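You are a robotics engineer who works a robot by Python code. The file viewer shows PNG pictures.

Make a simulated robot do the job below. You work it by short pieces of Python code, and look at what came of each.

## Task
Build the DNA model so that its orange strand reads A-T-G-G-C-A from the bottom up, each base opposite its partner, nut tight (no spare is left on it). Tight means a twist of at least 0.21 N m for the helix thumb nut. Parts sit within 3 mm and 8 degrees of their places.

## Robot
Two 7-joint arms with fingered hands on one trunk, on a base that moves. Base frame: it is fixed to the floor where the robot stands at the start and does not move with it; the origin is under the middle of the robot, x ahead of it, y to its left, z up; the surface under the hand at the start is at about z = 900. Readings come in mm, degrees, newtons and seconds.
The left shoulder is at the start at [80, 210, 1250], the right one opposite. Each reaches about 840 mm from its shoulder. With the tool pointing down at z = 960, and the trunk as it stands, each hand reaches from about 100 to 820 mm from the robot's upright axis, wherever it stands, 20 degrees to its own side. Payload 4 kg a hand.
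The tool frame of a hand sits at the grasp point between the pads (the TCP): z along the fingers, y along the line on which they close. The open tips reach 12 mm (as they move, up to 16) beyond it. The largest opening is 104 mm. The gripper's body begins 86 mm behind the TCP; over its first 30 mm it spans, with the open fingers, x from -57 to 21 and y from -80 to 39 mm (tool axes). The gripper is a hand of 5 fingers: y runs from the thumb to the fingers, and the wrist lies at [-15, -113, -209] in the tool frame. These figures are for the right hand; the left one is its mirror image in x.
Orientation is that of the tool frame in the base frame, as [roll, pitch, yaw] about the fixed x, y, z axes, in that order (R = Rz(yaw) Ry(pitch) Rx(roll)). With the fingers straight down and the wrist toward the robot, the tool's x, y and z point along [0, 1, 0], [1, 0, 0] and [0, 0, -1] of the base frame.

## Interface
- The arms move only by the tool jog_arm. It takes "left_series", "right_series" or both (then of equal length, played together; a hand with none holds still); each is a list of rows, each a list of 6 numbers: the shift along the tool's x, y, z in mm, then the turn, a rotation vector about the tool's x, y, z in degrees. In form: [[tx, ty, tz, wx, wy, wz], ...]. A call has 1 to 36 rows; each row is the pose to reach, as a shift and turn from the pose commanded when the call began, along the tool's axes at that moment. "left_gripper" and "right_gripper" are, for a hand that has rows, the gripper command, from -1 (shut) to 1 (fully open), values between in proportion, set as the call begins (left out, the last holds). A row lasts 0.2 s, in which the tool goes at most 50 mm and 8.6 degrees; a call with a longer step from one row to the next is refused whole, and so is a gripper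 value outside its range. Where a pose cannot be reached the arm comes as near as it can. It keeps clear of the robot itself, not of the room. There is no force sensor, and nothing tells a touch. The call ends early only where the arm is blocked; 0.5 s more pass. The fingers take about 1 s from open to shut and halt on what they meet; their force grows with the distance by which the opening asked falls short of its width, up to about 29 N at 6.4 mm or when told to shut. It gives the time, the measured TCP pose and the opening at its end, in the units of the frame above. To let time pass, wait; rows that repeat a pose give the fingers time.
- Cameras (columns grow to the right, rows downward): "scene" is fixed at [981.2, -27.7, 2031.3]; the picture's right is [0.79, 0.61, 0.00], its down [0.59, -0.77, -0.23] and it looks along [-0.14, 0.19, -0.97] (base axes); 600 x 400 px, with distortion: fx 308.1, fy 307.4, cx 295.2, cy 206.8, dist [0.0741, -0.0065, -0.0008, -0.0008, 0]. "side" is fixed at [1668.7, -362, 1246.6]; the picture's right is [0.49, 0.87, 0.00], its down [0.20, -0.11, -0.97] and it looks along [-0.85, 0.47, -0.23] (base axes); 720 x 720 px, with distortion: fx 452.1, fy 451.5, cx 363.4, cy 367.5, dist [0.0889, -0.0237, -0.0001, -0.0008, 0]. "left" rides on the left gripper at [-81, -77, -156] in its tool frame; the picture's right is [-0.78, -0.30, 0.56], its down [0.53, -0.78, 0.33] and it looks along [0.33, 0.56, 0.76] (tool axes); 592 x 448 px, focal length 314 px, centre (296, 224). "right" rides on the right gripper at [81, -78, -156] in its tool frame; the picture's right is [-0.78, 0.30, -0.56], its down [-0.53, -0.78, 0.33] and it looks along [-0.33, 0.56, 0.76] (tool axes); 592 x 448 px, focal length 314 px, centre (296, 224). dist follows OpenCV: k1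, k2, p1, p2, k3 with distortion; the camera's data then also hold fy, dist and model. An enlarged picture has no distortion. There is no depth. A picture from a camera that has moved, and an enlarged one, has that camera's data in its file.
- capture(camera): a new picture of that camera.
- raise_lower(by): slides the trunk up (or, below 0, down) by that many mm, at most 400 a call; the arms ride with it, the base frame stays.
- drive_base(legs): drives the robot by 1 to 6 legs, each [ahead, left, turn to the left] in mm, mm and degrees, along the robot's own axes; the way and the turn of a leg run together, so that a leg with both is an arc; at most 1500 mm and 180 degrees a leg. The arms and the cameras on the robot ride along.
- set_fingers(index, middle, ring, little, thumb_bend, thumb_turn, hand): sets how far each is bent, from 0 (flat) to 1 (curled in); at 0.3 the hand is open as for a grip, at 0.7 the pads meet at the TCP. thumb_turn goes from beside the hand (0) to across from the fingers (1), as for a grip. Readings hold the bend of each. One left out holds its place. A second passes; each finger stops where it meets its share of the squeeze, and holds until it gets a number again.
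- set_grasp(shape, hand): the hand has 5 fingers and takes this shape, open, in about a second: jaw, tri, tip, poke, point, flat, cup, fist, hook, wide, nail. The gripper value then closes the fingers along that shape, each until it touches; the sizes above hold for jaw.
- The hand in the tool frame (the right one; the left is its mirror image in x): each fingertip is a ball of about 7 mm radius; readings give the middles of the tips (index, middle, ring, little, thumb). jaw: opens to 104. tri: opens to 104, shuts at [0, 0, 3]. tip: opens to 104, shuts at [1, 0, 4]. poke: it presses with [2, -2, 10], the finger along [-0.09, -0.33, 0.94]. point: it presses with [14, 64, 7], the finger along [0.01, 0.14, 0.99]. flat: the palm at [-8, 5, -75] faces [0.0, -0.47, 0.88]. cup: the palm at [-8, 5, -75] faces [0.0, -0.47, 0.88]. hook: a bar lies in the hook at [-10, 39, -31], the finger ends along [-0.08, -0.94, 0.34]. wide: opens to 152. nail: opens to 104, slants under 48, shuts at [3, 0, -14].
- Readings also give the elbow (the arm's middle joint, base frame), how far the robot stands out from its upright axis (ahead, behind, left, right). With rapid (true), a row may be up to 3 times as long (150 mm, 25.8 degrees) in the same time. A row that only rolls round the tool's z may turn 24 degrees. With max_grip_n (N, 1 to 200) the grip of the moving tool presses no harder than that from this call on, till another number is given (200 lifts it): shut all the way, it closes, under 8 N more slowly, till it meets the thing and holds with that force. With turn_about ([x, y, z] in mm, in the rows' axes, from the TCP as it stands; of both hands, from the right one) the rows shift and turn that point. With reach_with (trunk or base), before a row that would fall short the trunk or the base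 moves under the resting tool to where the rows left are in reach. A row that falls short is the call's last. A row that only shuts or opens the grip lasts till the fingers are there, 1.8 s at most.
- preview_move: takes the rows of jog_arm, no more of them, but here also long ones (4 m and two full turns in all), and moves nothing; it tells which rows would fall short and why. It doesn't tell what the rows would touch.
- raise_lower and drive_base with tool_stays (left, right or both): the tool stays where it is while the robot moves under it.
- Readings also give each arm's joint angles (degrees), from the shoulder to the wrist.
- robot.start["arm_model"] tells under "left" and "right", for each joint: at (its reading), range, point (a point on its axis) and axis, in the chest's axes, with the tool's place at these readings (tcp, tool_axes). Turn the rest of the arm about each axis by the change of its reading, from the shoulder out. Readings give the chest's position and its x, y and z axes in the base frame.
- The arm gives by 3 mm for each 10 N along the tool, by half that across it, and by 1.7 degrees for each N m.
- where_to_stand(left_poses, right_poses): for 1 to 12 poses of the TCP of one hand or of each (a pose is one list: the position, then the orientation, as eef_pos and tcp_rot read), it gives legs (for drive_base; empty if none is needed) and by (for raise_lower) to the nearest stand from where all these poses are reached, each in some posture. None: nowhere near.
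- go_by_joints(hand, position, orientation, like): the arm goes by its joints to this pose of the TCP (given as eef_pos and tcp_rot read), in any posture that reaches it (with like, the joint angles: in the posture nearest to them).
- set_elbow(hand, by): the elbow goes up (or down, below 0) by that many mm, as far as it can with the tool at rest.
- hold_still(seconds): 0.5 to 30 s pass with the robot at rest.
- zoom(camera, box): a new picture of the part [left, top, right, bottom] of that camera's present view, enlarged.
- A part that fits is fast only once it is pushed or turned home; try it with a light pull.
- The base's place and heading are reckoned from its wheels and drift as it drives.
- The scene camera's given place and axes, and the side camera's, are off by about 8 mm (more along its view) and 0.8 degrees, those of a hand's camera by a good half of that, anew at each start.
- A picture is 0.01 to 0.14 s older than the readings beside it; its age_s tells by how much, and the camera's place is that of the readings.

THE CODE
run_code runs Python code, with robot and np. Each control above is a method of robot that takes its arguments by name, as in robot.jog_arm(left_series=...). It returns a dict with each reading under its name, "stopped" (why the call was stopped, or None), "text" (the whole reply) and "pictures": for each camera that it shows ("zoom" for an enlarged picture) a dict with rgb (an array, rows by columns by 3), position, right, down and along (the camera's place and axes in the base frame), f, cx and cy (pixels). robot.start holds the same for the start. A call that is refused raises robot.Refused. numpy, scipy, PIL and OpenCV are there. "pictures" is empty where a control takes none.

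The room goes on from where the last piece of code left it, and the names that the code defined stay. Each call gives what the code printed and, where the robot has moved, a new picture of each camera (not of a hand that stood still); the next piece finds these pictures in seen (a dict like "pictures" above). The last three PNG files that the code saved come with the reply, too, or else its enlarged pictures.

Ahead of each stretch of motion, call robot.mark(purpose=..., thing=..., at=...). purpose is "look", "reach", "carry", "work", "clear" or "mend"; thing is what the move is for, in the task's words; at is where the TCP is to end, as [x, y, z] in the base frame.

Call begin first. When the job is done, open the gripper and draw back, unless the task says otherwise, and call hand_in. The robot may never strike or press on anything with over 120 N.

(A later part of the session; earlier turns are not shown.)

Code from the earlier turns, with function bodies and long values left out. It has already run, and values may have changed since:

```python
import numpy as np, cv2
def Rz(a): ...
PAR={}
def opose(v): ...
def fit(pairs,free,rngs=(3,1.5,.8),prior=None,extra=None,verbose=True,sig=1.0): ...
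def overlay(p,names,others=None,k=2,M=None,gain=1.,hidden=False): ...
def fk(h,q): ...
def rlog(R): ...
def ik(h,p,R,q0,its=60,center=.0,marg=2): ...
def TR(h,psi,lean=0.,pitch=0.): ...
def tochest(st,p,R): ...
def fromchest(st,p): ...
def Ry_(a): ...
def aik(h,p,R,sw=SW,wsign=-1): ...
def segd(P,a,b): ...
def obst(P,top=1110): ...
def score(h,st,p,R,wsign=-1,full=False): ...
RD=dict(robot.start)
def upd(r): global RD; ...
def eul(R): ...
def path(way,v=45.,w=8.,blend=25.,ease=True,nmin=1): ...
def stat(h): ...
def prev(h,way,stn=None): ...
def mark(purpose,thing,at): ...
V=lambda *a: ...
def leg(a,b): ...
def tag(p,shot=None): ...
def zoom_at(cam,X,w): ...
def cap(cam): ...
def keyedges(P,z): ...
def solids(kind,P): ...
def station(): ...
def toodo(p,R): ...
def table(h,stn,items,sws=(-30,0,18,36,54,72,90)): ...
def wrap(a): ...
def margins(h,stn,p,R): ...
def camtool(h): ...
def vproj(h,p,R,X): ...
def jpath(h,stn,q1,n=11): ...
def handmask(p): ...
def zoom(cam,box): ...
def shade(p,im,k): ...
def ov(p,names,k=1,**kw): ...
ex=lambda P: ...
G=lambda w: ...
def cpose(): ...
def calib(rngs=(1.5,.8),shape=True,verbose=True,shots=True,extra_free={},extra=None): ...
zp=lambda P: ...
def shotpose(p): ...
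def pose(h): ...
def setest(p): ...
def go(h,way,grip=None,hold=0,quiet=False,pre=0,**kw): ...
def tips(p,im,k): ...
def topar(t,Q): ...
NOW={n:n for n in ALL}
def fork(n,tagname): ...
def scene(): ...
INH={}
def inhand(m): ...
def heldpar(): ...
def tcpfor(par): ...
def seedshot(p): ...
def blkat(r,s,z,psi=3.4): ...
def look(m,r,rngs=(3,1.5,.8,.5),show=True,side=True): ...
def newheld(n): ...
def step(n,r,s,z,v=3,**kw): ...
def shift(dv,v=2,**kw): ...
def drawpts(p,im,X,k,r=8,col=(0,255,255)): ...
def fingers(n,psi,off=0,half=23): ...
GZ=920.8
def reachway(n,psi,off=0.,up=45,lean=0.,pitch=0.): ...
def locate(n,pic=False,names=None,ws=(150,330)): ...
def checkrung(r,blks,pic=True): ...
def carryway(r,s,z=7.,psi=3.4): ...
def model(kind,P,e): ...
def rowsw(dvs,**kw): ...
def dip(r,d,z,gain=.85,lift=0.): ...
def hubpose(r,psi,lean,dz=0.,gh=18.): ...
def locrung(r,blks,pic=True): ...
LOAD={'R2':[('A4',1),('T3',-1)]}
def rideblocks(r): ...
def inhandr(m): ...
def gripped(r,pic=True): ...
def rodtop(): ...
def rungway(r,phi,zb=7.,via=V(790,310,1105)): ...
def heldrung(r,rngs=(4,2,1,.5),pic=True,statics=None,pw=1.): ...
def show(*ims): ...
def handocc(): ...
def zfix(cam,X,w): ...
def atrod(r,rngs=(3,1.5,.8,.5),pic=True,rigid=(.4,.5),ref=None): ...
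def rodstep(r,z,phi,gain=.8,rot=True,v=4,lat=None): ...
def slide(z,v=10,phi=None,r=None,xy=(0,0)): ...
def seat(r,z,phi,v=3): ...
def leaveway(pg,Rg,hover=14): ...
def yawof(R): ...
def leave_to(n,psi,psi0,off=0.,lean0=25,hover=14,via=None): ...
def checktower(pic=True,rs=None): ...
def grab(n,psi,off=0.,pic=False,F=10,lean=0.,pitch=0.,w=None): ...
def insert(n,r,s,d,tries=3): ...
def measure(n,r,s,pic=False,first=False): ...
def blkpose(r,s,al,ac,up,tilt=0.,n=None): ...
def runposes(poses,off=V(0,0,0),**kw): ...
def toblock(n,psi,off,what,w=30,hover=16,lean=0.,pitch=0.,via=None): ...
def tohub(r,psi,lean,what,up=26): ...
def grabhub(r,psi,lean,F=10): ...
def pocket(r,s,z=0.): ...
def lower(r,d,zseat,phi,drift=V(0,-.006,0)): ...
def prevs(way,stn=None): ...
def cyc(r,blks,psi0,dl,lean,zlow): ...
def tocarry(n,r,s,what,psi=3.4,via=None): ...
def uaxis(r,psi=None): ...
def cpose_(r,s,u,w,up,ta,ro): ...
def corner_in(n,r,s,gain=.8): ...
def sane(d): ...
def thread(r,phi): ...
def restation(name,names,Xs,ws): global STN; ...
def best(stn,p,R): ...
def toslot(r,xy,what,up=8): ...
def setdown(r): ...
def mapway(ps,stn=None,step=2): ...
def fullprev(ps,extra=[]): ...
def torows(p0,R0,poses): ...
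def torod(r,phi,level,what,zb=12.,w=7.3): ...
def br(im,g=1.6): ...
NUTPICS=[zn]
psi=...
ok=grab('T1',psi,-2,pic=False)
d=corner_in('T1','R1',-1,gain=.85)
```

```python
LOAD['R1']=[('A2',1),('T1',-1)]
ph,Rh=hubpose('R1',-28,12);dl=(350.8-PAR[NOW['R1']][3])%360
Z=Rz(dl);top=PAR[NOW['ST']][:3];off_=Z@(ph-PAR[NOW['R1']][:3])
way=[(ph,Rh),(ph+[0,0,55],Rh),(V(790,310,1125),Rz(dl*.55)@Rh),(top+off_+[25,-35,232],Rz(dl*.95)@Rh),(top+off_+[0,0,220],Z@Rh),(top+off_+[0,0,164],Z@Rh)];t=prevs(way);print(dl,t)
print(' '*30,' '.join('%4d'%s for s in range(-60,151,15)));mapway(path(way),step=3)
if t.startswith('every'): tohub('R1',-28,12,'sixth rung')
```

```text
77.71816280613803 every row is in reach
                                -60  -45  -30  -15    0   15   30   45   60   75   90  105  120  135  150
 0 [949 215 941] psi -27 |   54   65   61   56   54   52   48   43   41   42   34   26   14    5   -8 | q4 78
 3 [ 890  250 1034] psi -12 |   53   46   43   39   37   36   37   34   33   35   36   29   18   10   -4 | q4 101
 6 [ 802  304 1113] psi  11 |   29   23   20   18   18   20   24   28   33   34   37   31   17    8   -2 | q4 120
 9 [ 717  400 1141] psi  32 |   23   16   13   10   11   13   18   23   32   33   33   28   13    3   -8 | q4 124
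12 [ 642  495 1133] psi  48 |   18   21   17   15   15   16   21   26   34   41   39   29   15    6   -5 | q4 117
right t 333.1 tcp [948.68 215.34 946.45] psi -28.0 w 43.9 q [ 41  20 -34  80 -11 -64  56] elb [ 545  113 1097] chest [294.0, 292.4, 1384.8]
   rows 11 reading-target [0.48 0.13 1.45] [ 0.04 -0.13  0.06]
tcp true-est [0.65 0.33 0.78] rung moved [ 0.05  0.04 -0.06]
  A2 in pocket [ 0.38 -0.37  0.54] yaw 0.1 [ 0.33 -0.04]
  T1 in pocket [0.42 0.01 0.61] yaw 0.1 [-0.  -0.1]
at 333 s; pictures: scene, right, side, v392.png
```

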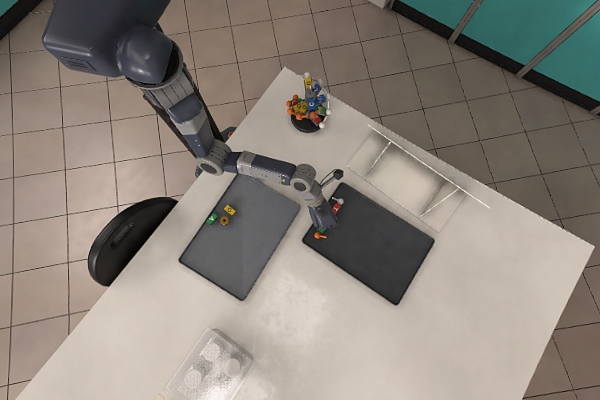

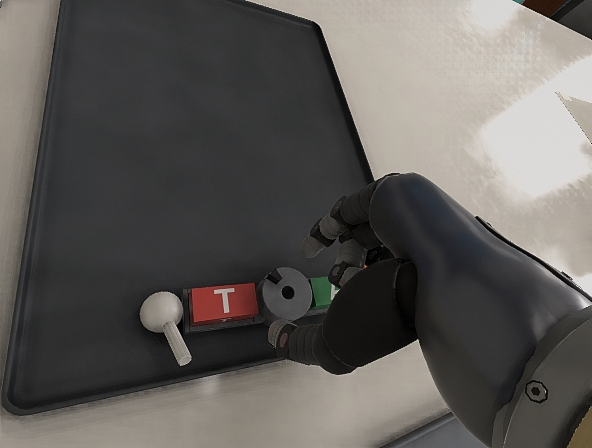

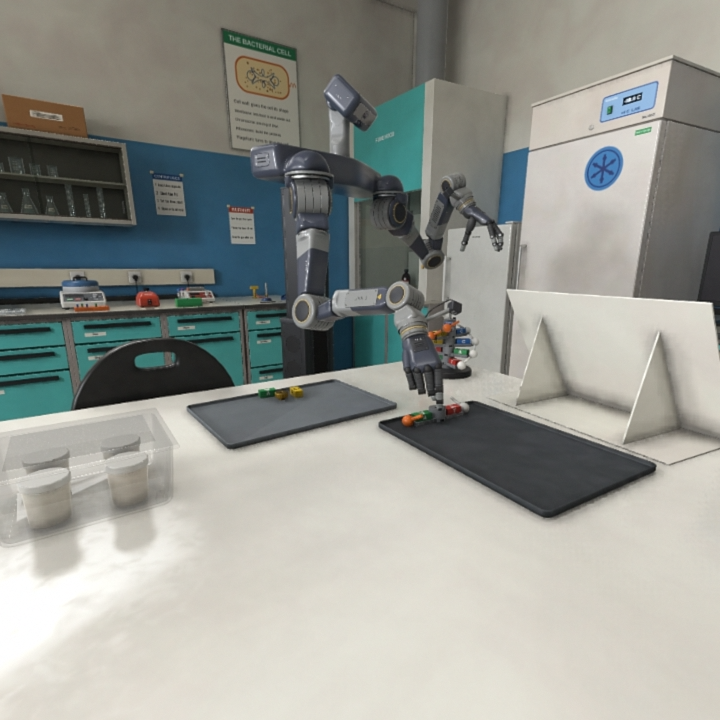

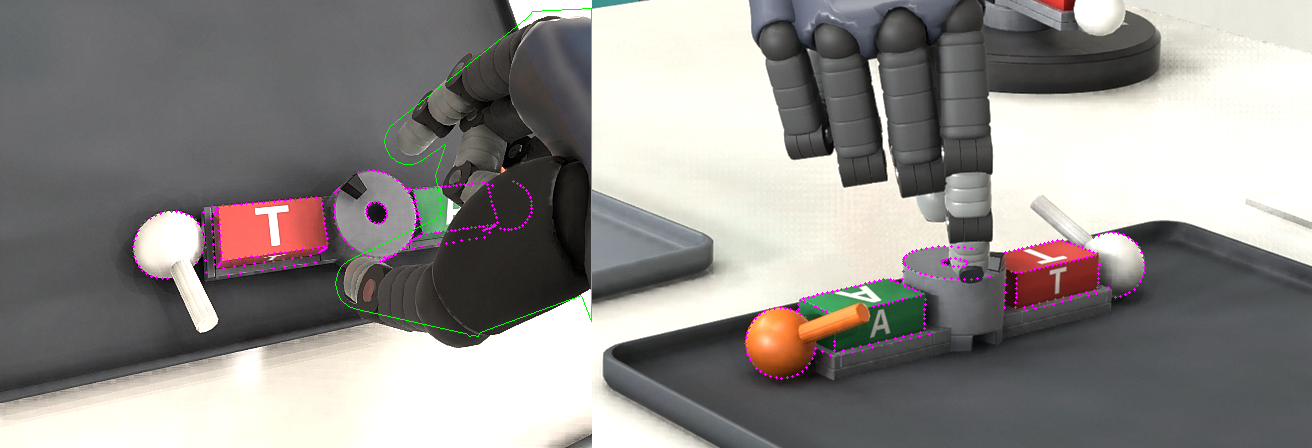

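```python
grabhub('R1',-28,12)
if 27<RD['right_width']<34 and np.abs((INH['t']+INH['Q'][:,2]*18)[:2]).max()<3:
    d=torod('R1',350.8,6,'sixth rung (A-T) onto the rod',w=7);print(d)
```

```text
27.4 [0.0, 18.3, 3.6] [-0.8, -25.2, 2.7]
tcp true-est [-1.97  0.06  0.97] rung moved [ 0.25  0.49  1.15  1.59  0.04 -6.07] [0.13, 0.12, 0.11, 0.08, 0.08, 0.39]
in hand: hub axis passes tool point [0.54 0.09 3.54] axis [ 0.15 -0.1  -0.98]
right t 340.5 tcp [ 637.95  501.76 1141.64] psi 48.3 w 26.6 q [   7   38  -49  114   23 -103   40] elb [ 630  188 1141] chest [293.1, 294.3, 1385.9]
   rows 18 reading-target [-0.23 -0.72 -0.44] [ 0.24 -0.09 -0.04]
stand [-0.18  0.04] tcp true-est [-1.33 -0.21  0.11] [ 0.13 -0.05 -0.21] | bore off rod [-2.37 -2.1 ] bottom 221.12 (tip 208.0) yaw 350.90 tilt [-4.05  0.46] sd [0.11, 0.11, 0.07, 0.07, 0.29, 0.08]
in hand: hub axis passes tool point [ 0.93 -1.06  2.7 ] axis [ 0.2  -0.04 -0.98]
[ -2.37  -2.1  221.12]
at 341 s; pictures: scene, right, side, v398.png, v404.png
```

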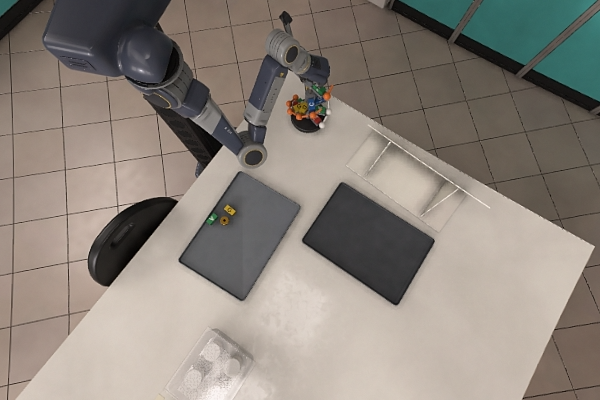

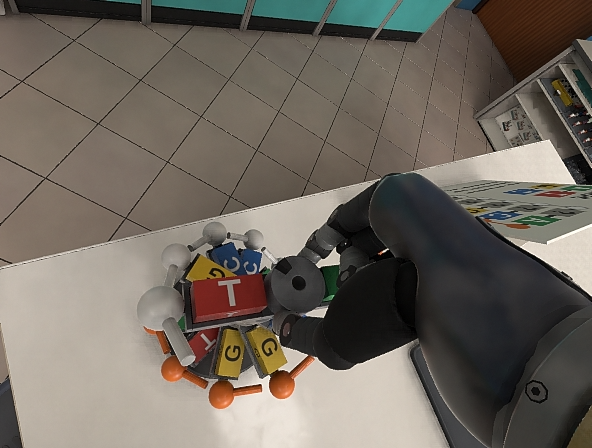

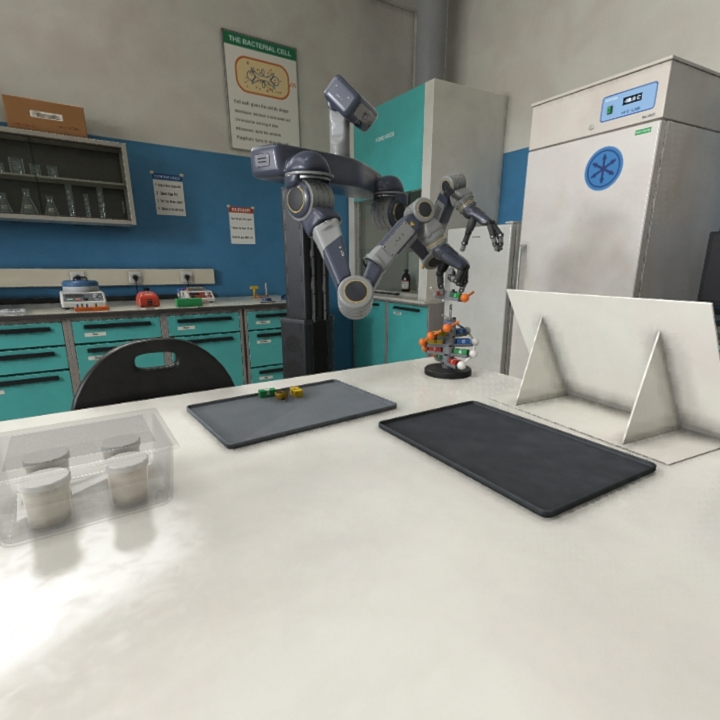

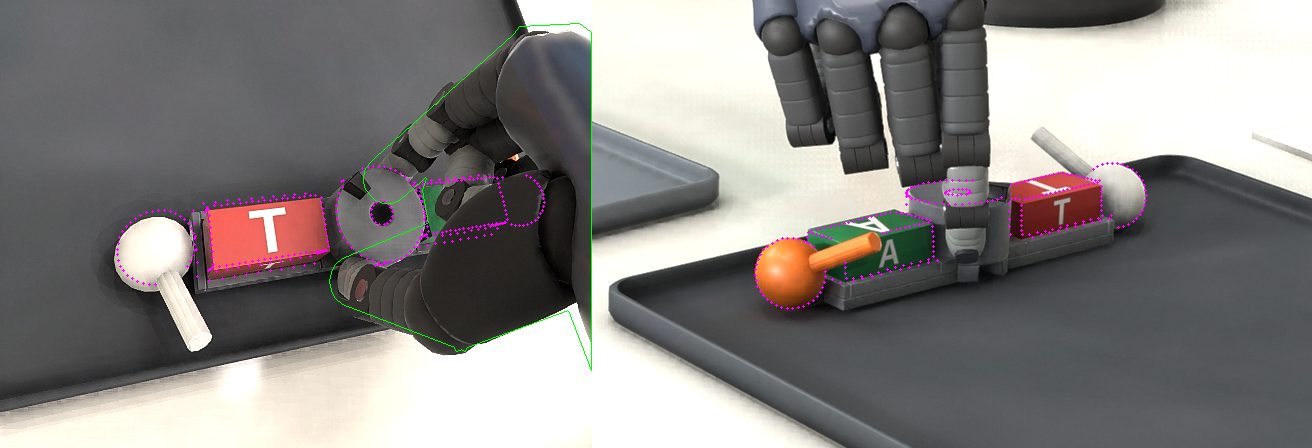

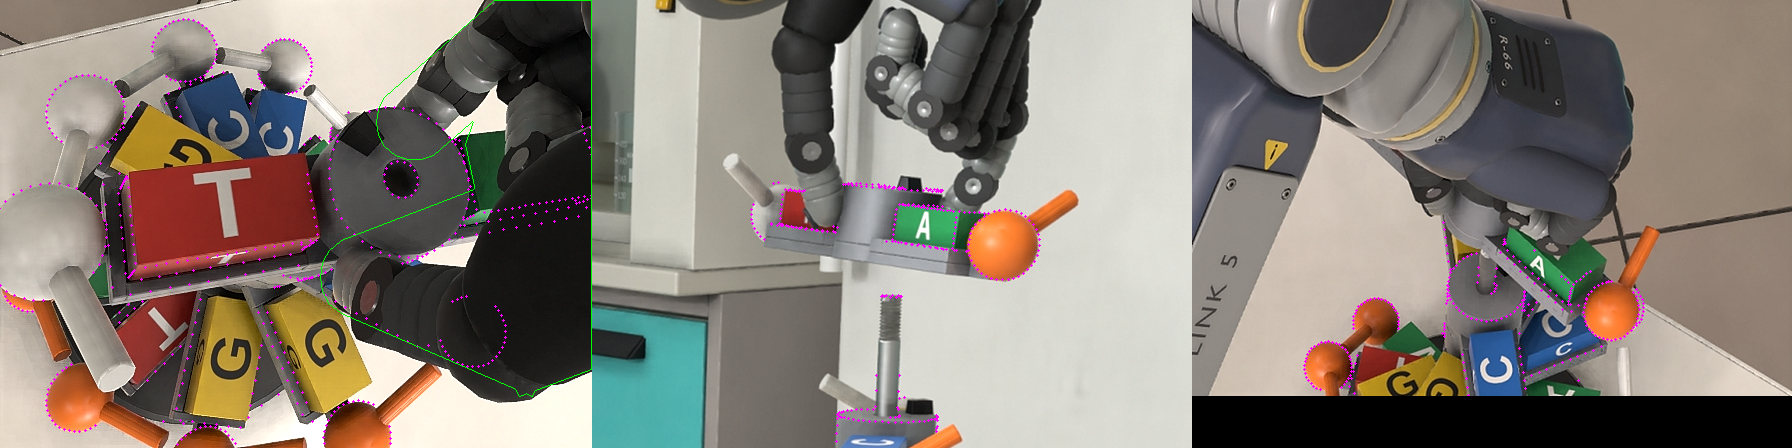

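```python
d,_=atrod('R1',rngs=(3,2,1,.5),rigid=(2,4),pic=False)
d,_=atrod('R1',rngs=(2,1,.5,.4),rigid=(2,4))
```

```text
stand [-0.19  0.04] tcp true-est [ 0.1   0.26 -0.59] [-0.06 -0.06  0.05] | bore off rod [-2.34 -2.75] bottom 220.72 (tip 208.0) yaw 350.70 tilt [-7.14  0.69] sd [0.1, 0.1, 0.06, 0.07, 0.26, 0.07]
in hand: hub axis passes tool point [ 0.98 -1.03  2.61] axis [ 0.23  0.01 -0.97]
stand [-0.17  0.05] tcp true-est [-0.02  0.1  -0.06] [-0.04 -0.03  0.01] | bore off rod [-2.39 -2.87] bottom 220.64 (tip 208.0) yaw 350.75 tilt [-7.61  0.78] sd [0.1, 0.1, 0.06, 0.06, 0.26, 0.07]
in hand: hub axis passes tool point [ 0.93 -1.09  2.64] axis [ 0.23  0.01 -0.97]
at 341 s; pictures: v415.png
```

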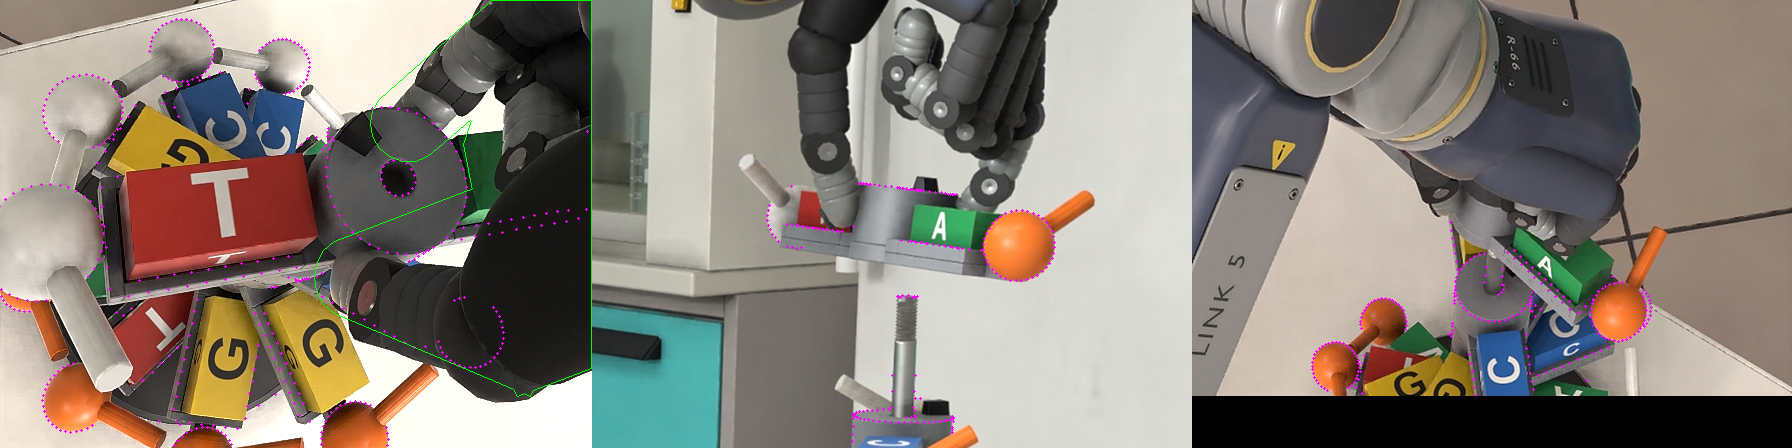

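```python
SB=PAR[NOW['ST']][:3];cur=PAR[NOW['R1']]
pt_,Rt_=tcpfor(np.array([*(SB[:2]+(cur[:2]-SB[:2])*.1),SB[2]+211.5,350.8,0,0]))
go('right',[(pt_,Rt_)],v=4,w=3)
d,_=atrod('R1',rngs=(3,1.5,.8,.5),rigid=(.8,1))
```

```text
right t 341.9 tcp [ 638.59  501.8  1132.14] psi 48.3 w 26.6 q [ 14  29 -51 118  19 -94  35] elb [ 593  163 1115] chest [293.1, 294.2, 1385.9]
   rows 5 reading-target [ 3.64 -0.47 -0.54] [ 0.33 -0.1  -0.01]
stand [-0.16  0.06] tcp true-est [ 2.38 -0.29  0.15] [ 0.13 -0.01 -0.06] | bore off rod [ 2.24 -0.39] bottom 211.73 (tip 208.0) yaw 350.84 tilt [ 0.39 -0.27] sd [0.1, 0.11, 0.07, 0.06, 0.27, 0.09]
in hand: hub axis passes tool point [ 0.98 -1.04  2.57] axis [ 0.23  0.01 -0.97]
at 342 s; pictures: scene, right, side, v421.png
```

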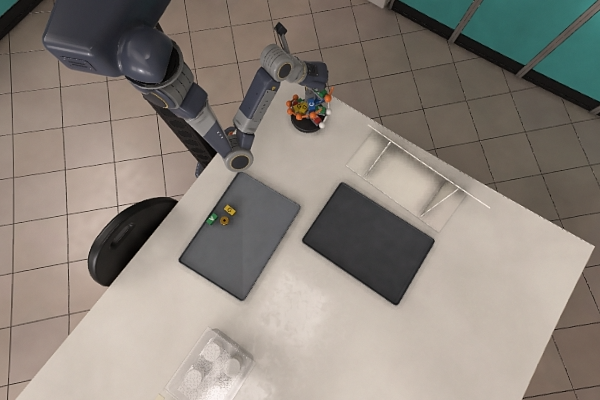

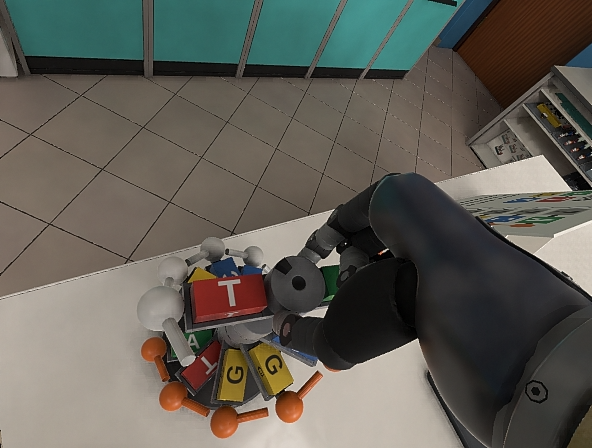

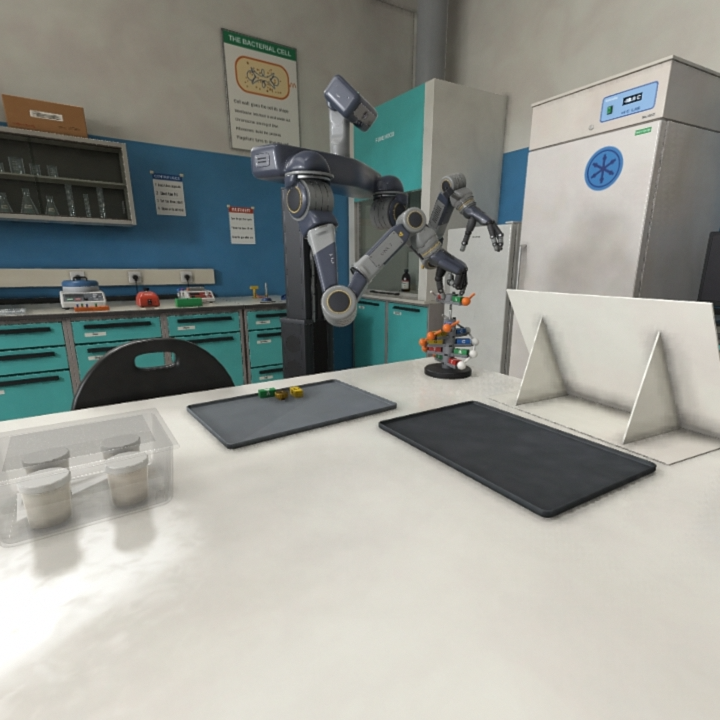

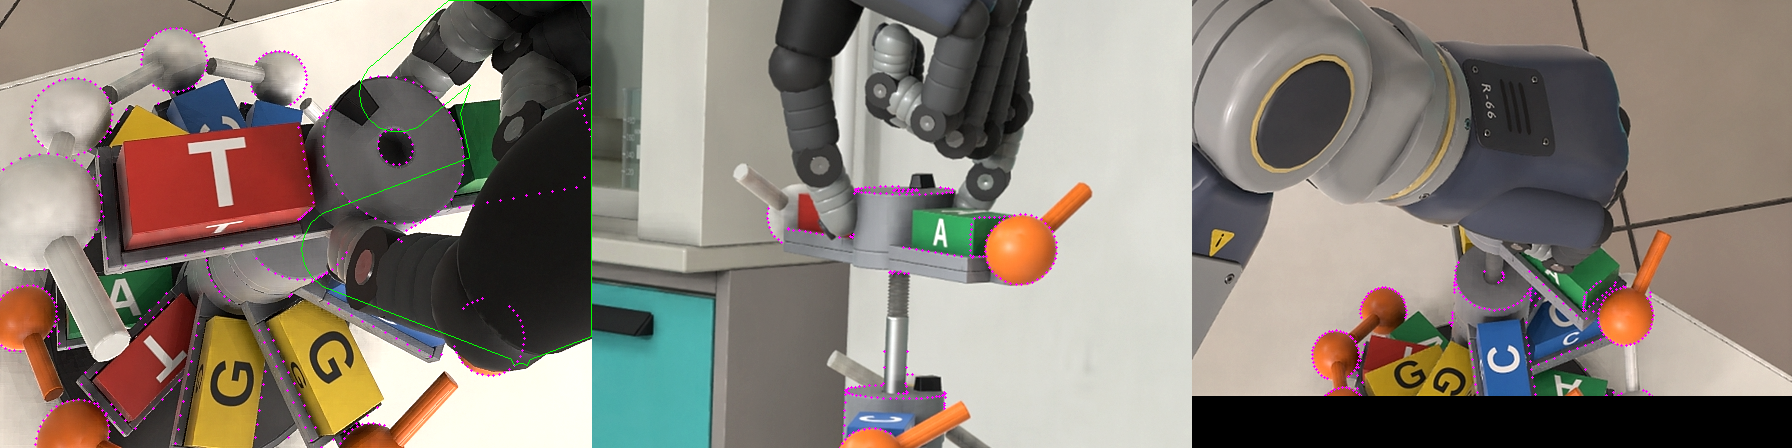

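```python
r='R1'
for i in range(3):
    if np.hypot(*d[:2])<.7: break
    e=np.hypot(*d[:2]);g=1-min(.4,.5/e)
    rowsw([V(-d[0]*g,-d[1]*g,max(-2,209.7-d[2]))]);d,_=atrod(r,pic=False)
if np.hypot(*d[:2])<.75:
    l=V(-d[0]*.4,-d[1]*.4,0);rowsw([l+[0,0,-z] for z in (1,3.5,7,11,16)]);z0=d[2]
    d,_=atrod(r,rigid=(1.5,2),pic=True);print('went down',z0-d[2])
```

```text
cmd [-1.75  0.31 -2.  ] [13.5, 28.1, -51.5, 117.9, 18.2, -93.3, 34.6]
stand [-0.21  0.06] tcp true-est [-0.37 -0.6   0.25] [ 0.05 -0.03  0.01] | bore off rod [ 0.1  -0.56] bottom 209.98 (tip 208.0) yaw 350.82 tilt [ 0.69 -0.36] sd [0.11, 0.11, 0.07, 0.06, 0.24, 0.08]
in hand: hub axis passes tool point [ 1.03 -1.05  2.58] axis [ 0.23  0.   -0.97]
cmd [ -0.04   0.23 -16.  ] [14.8, 25.0, -52.7, 116.9, 16.3, -90.5, 32.7]
stand [-0.23  0.06] tcp true-est [0.49 0.35 0.69] [-0.    0.01 -0.01] | bore off rod [0.06 0.49] bottom 195.03 (tip 208.0) yaw 350.51 tilt [2.03 0.64] sd [0.1, 0.11, 0.08, 0.07, 0.27, 0.1]
in hand: hub axis passes tool point [ 1.27 -1.12  2.29] axis [ 0.2  -0.   -0.98]
went down 14.958735997381382
at 344 s; pictures: scene, right, side, v432.png
```

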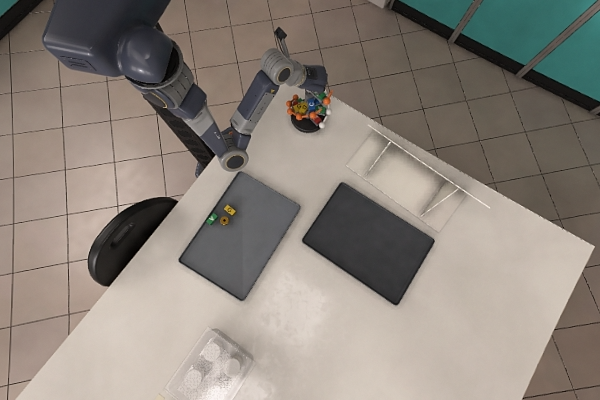

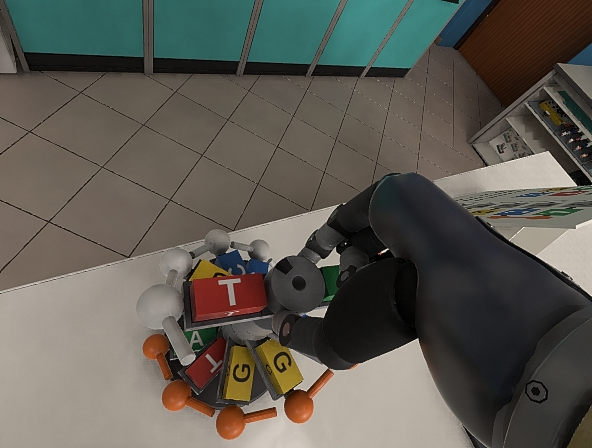

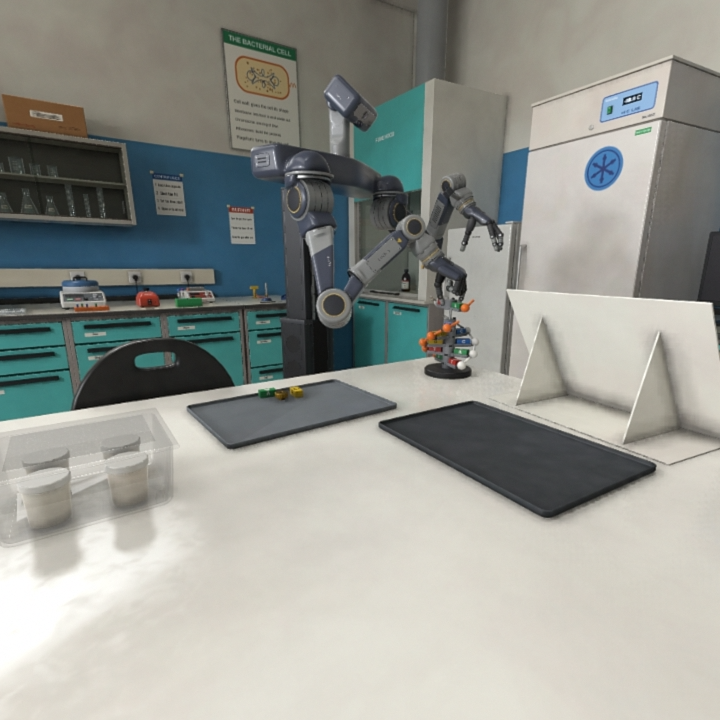

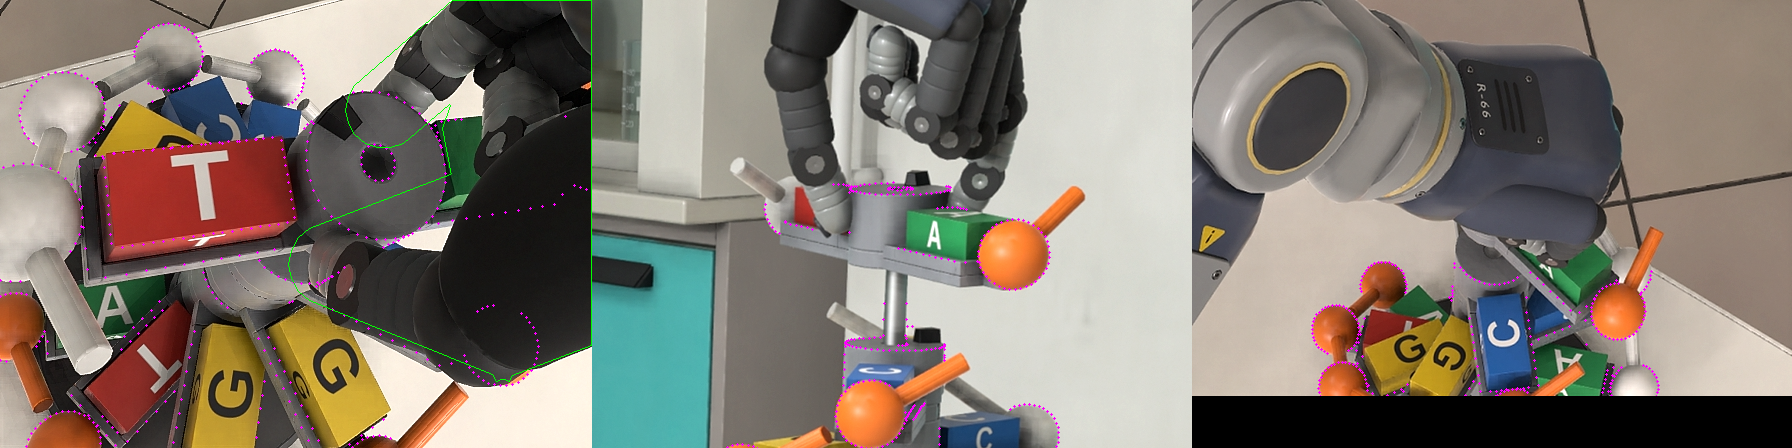

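```python
t_,Q_=opose(PAR[NOW['R1']]);d2=d.copy();d2[:2]+=Q_[:2,2]*18;print(d2)
d=lower('R1',d2,165.3,350.8,drift=V(0,0,0));print(d)
```

```text
[  0.26  -0.15 195.03]
[16.8, 20.6, -54.1, 115.8, 13.9, -86.7, 29.8] [554.2, 147.0, 1101.1]
stand [-0.26  0.05] tcp true-est [-0.46 -0.72  0.69] [0.07 0.02 0.01] | bore off rod [-0.64  0.25] bottom 174.47 (tip 208.0) yaw 349.74 tilt [1.23 0.91] sd [0.09, 0.1, 0.08, 0.07, 0.3, 0.1]
in hand: hub axis passes tool point [ 1.63 -0.63  2.4 ] axis [ 0.21  0.01 -0.98]
cmd [  0.33  -0.1  -10.37] [19.0, 19.4, -56.1, 114.8, 13.7, -84.5, 28.6] 26.8
stand [-0.32  0.04] tcp true-est [-0.05  0.16  1.05] [ 0.07  0.02 -0.25] | bore off rod [-0.15 -0.01] bottom 165.38 (tip 208.0) yaw 350.19 tilt [ 0.33 -0.09] sd [0.09, 0.1, 0.08, 0.07, 0.31, 0.1]
in hand: hub axis passes tool point [ 1.74 -0.72  2.19] axis [ 0.23  0.01 -0.97]
[ -0.15  -0.01 165.38]
at 346 s; pictures: scene, right, side, v443.png
```

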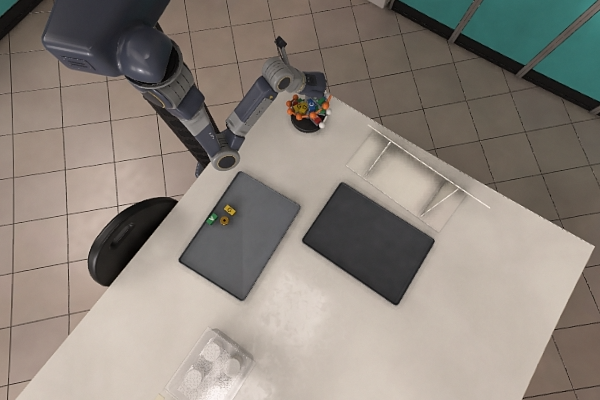

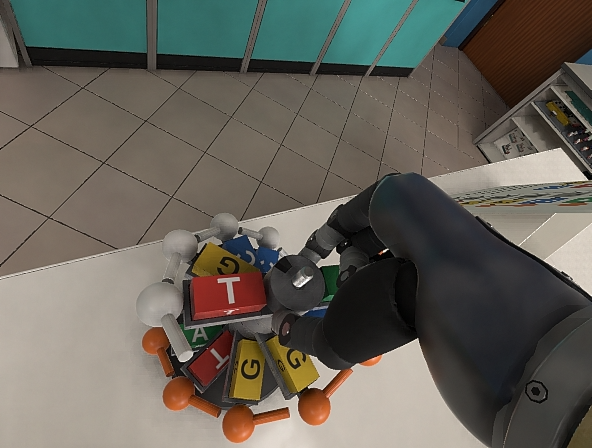

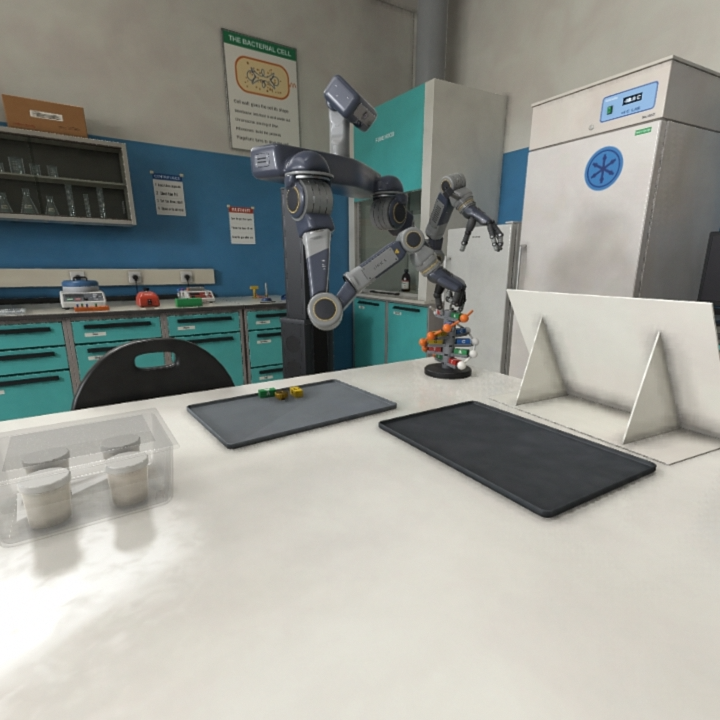

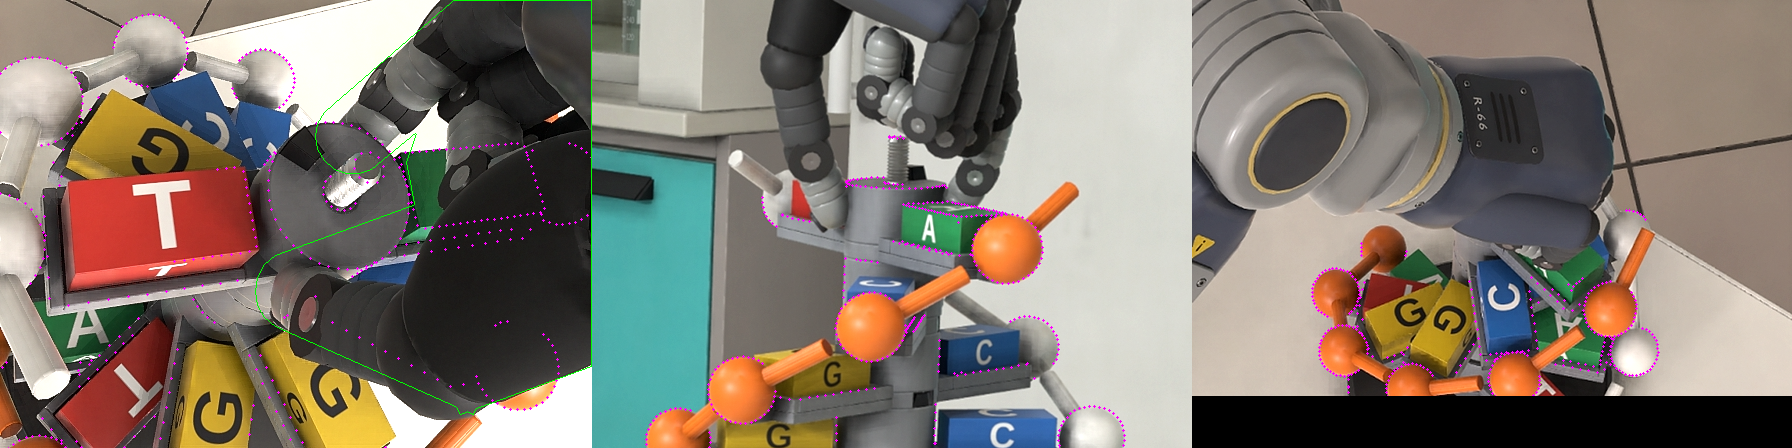

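```python
st=station();SB=PAR[NOW['ST']][:3]
hdr=' '*30+' '+' '.join('%4d'%s for s in range(-60,151,15))
for ch in (1386,1455):
    print('chest',ch);print(hdr)
    mapway([(SB+[0,0,212],TR('right',psi)) for psi in range(-150,211,20)],(*st[:3],ch),step=1)
    mapway([(V(*PAR['N'][:2],920),TR('right',psi)) for psi in (-45,-30,-15,150)],(*st[:3],ch),step=1)
cap('side');z=zoom_at('side',SB+[0,0,200],24);cap('right');z2=zoom_at('right',SB+[0,0,200],70);show(br(z['rgb'],1.2),br(z2['rgb'],1.0));print(PAR['nut'],PAR['stand'],RD['trunk travel left (down, up)'])
```

```text
chest 1386
                                -60  -45  -30  -15    0   15   30   45   60   75   90  105  120  135  150
 0 [ 637  502 1112] psi-150 |  -19  -25  -27  -28  -26  -23  -16  -10   -2    3   11   15   20   10   -5 | q4 56
 1 [ 637  502 1112] psi-130 |  -17  -24  -27  -30  -30  -28  -22  -17  -10   -4    3    7   14   15   -1 | q4 53
 2 [ 637  502 1112] psi-110 |  -13  -21  -26  -30  -31  -31  -27  -23  -15  -10   -2    2   10    9   -1 | q4 53
 3 [ 637  502 1112] psi -90 |   -7  -16  -21  -28  -30  -31  -29  -26  -19  -13   -4    0    0   -3   -6 | q4 58
 4 [ 637  502 1112] psi -70 |    1   -7  -14  -22  -26  -29  -29  -27  -20  -15   -6   -6   -4   -1   -1 | q4 65
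 5 [ 637  502 1112] psi -50 |   12    1   -5  -15  -20  -24  -27  -26  -20  -14   -4    2    7    8    0 | q4 74
 6 [ 637  502 1112] psi -29 |   13   12    4   -6  -12  -18  -22  -21  -17  -11   -1    6   17   14    0 | q4 84
 7 [ 637  502 1112] psi -10 |    7   13   13    2   -4   -9  -14  -14  -10   -5    4   11   19   12    1 | q4 94
 8 [ 637  502 1112] psi  10 |    4    9   16   10    4    0   -4   -5   -1    3   12   20   18   10    0 | q4 103
 9 [ 637  502 1112] psi  29 |    4    9   16   16   11    8    6    6   10   15   24   31   17    9   -1 | q4 110
10 [ 637  502 1112] psi  50 |    9   13   19   19   16   15   16   19   25   30   39   31   17    8   -1 | q4 113
11 [ 637  502 1112] psi  70 |   17   21   19   17   17   19   24   29   38   44   40   31   17    8   -1 | q4 112
12 [ 637  502 1112] psi  90 |   15   11   10   11   14   18   27   33   45   53   40   31   17    9    0 | q4 108
13 [ 637  502 1112] psi 110 |    4    0    0    3    8   14   24   32   45   54   40   31   18   11    1 | q4 100
14 [ 637  502 1112] psi 130 |   -5   -8   -8   -3    1    7   18   26   39   47   40   32   20    2   -1 | q4 91
15 [ 637  502 1112] psi 150 |  -11  -15  -15  -11   -6    0    9   17   29   36   40   32   14    0   -7 | q4 81
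16 [ 637  502 1112] psi 170 |  -15  -20  -21  -18  -14   -8    0    7   18   25   34   30   13    0  -13 | q4 71
17 [ 637  502 1112] psi-170 |  -18  -23  -25  -23  -20  -16   -8   -2    7   13   21   26   15    4  -12 | q4 63
18 [ 637  502 1112] psi-149 |  -19  -25  -27  -28  -26  -23  -16  -10   -2    3   11   15   20   10   -5 | q4 56
 0 [650 -25 920] psi -45 |    0   -3   -8  -21  -33  -21  -47  -62  -65  -54  -39  -29  -15  -12  -19 | q4 114
 1 [650 -25 920] psi -29 |    3    0   -5  -20  -33  -20  -38  -53  -71  -63  -49  -39  -25  -16  -18 | q4 113
 2 [650 -25 920] psi -14 |    8    5    0  -16  -33  -16  -36  -51  -68  -67  -54  -45  -32  -23  -17 | q4 110
 3 [650 -25 920] psi 150 |    7   -2   -7  -13  -15  -14  -10   -5   -6   -5   -1    2    9    4   -8 | q4 77
chest 1455
                                -60  -45  -30  -15    0   15   30   45   60   75   90  105  120  135  150
 0 [ 637  502 1112] psi-150 |  -10  -15  -18  -18  -17  -14   -8   -4    3    8   16   20   23   12   -4 | q4 51
 1 [ 637  502 1112] psi-130 |   -9  -15  -18  -20  -20  -18  -14  -10   -3    1    8   13   19   13   -3 | q4 48
 2 [ 637  502 1112] psi-110 |   -6  -13  -17  -20  -21  -21  -18  -14   -8   -3    3    8   10    7   -3 | q4 48
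 3 [ 637  502 1112] psi -90 |   -1   -8  -13  -19  -21  -22  -20  -17  -11   -6    1    1   -1   -4   -6 | q4 53
 4 [ 637  502 1112] psi -70 |    7   -1   -7  -14  -18  -20  -20  -18  -12   -7   -4   -5   -3   -1   -3 | q4 61
 5 [ 637  502 1112] psi -50 |   18    7    1   -7  -12  -15  -17  -16  -11   -6    2    6    5    7   -3 | q4 70
 6 [ 637  502 1112] psi -29 |   12   17   10    0   -4   -9  -12  -12   -8   -3    5   12   15   12   -3 | q4 80
 7 [ 637  502 1112] psi -10 |    5    9   16   10    4    0   -4   -4   -1    2   10   17   21   12   -2 | q4 90
 8 [ 637  502 1112] psi  10 |    1    3    9   20   14   10    6    5    7   11   19   25   20   12   -3 | q4 99
 9 [ 637  502 1112] psi  29 |    0    1    5   26   24   21   18   18   20   23   30   31   19   11   -3 | q4 105
10 [ 637  502 1112] psi  50 |    5    4    7   27   31   30   30   31   35   39   36   29   19   11   -3 | q4 108
11 [ 637  502 1112] psi  70 |   13   13   16   31   32   33   37   41   48   45   36   30   19   11   -3 | q4 107
12 [ 637  502 1112] psi  90 |   23   22   22   24   27   31   38   44   55   48   38   31   20   11   -3 | q4 103
13 [ 637  502 1112] psi 110 |   13   10   11   14   19   24   34   41   53   52   40   33   21   12   -3 | q4 96
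14 [ 637  502 1112] psi 130 |    3    1    1    5   10   15   26   33   45   53   43   35   22    1   -3 | q4 87
15 [ 637  502 1112] psi 150 |   -2   -6   -6   -2    1    6   16   23   34   42   45   36   15    0   -6 | q4 77
16 [ 637  502 1112] psi 170 |   -7  -11  -11   -9   -6   -1    7   13   23   29   39   33   15    2  -13 | q4 67
17 [ 637  502 1112] psi-170 |   -9  -14  -15  -14  -12   -8   -1    3   12   18   26   31   18    6  -11 | q4 58
18 [ 637  502 1112] psi-149 |  -10  -15  -18  -18  -17  -14   -8   -4    3    8   16   20   23   12   -4 | q4 51
 0 [650 -25 920] psi -45 |   -3   -6  -11  -23  -33  -23  -46  -61  -65  -53  -38  -28  -13  -14  -21 | q4 100
 1 [650 -25 920] psi -29 |    0   -3   -8  -21  -33  -21  -37  -52  -71  -63  -47  -38  -24  -14  -20 | q4 99
 2 [650 -25 920] psi -14 |    4    1   -3  -18  -33  -18  -35  -50  -68  -66  -52  -43  -30  -21  -19 | q4 97
 3 [650 -25 920] psi 150 |   15    7    3    0   -2   -7    1   -1   -2   -1    2    6   10    2  -10 | q4 64
[15.45 16.59  9.    5.5   4.14] [ 69.47  20.    17.93  10.47   4.01 207.97  16.  ] [-760.0, 80.0]
at 346 s; pictures: v444.png
```

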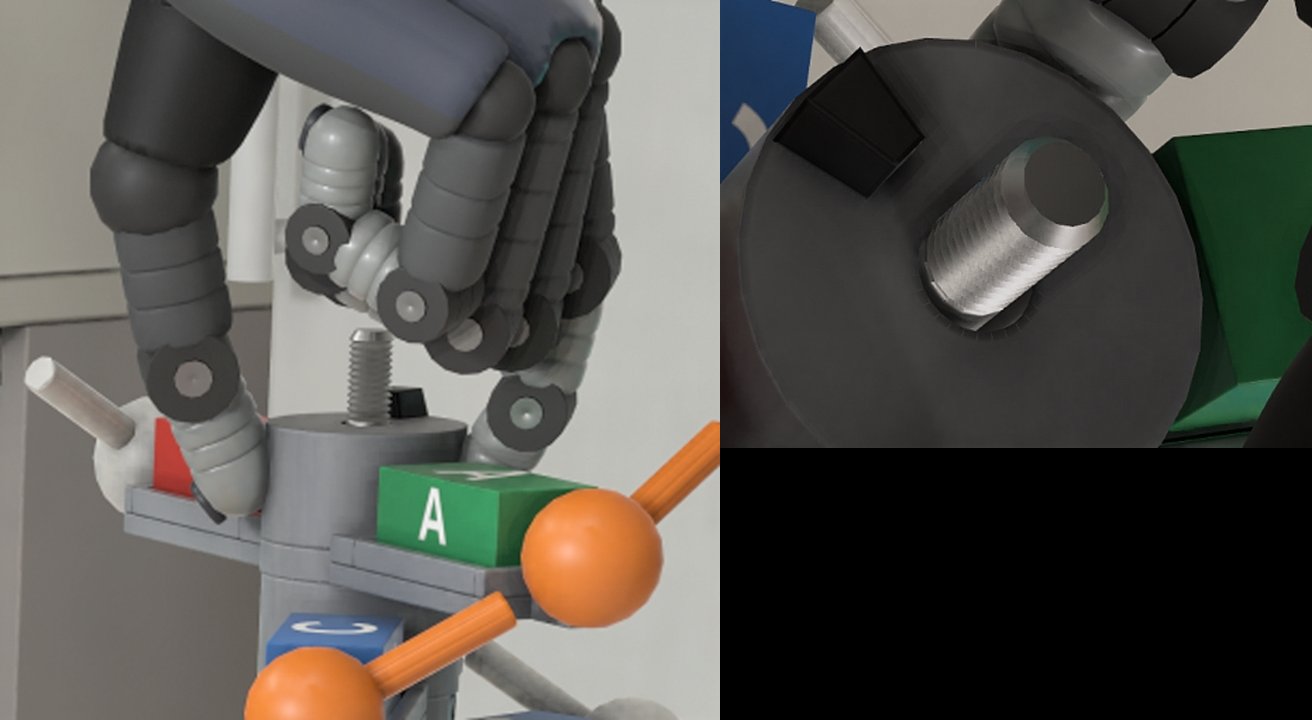

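```python
cap('scene');cap('side');X=PAR['N'][:3]+[0,0,10]
fx=[zoom_at('side',X,50),zoom_at('scene',X,50)];n0=PAR['N'].copy()
M,SD=fit([(p,['N'],scene()) for p in fx+NUTPICS[1:]],{'N':[0,1]},rngs=(2,1,.5),verbose=False);print(PAR['N'],PAR['N']-n0)
ims=[overlay(p,['N'],k=1,gain=1.2) for p in fx+NUTPICS[1:]]
c=PAR['N'][:3]+[0,0,12];dd=Rz(-30)@V(27,0,0);drawpts(fx[1],ims[1],np.array([c+dd,c-dd]),1);show(ims[0][136:584],ims[1],ims[2])
p0,R0=pose('right');xi=R0[:,0].copy();xi[2]=0;xi/=np.linalg.norm(xi)
p1=p0+[0,0,24];p2=p0+[0,0,56]-xi*6
for psi,lean in ((-30,0),(-20,0),(-40,0),(-30,-12),(-30,12)):
    Rg=TR('right',psi,lean);pg=V(*PAR['N'][:2],917.6)-Rg@V(0,0,3.5)
    for via in (V(850,60,1000),V(800,40,1000),V(780,100,1020)):
        W=[(p1,R0,14),(p2,R0,30),(V(740,370,1125),TR('right',30,6)),(via,TR('right',-5,0)),(pg+[0,0,50],Rg),(pg+[0,0,19],Rg,20)]
        ps1=path([(p0,R0)]+W);print(psi,lean,via,len(ps1),fullprev(ps1,[(pg,Rg)])[:110])
```

```text
[650.37 -24.94 905.62   0.     0.     0.  ] [-0.01  0.14  0.    0.    0.    0.  ]
-30 0 [ 850.   60. 1000.] 23 every row is in reach
-30 0 [ 800.   40. 1000.] 22 every row is in reach
-30 0 [ 780.  100. 1020.] 21 every row is in reach
-20 0 [ 850.   60. 1000.] 23 every row is in reach
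-20 0 [ 800.   40. 1000.] 22 every row is in reach
-20 0 [ 780.  100. 1020.] 21 every row is in reach
-40 0 [ 850.   60. 1000.] 23 every row is in reach
-40 0 [ 800.   40. 1000.] 22 every row is in reach
-40 0 [ 780.  100. 1020.] 21 every row is in reach
-30 -12 [ 850.   60. 1000.] 23 every row is in reach
-30 -12 [ 800.   40. 1000.] 22 every row is in reach
-30 -12 [ 780.  100. 1020.] 21 every row is in reach
-30 12 [ 850.   60. 1000.] 23 every row is in reach
-30 12 [ 800.   40. 1000.] 22 every row is in reach
-30 12 [ 780.  100. 1020.] 21 every row is in reach
at 346 s; pictures: scene, side, v445.png
```

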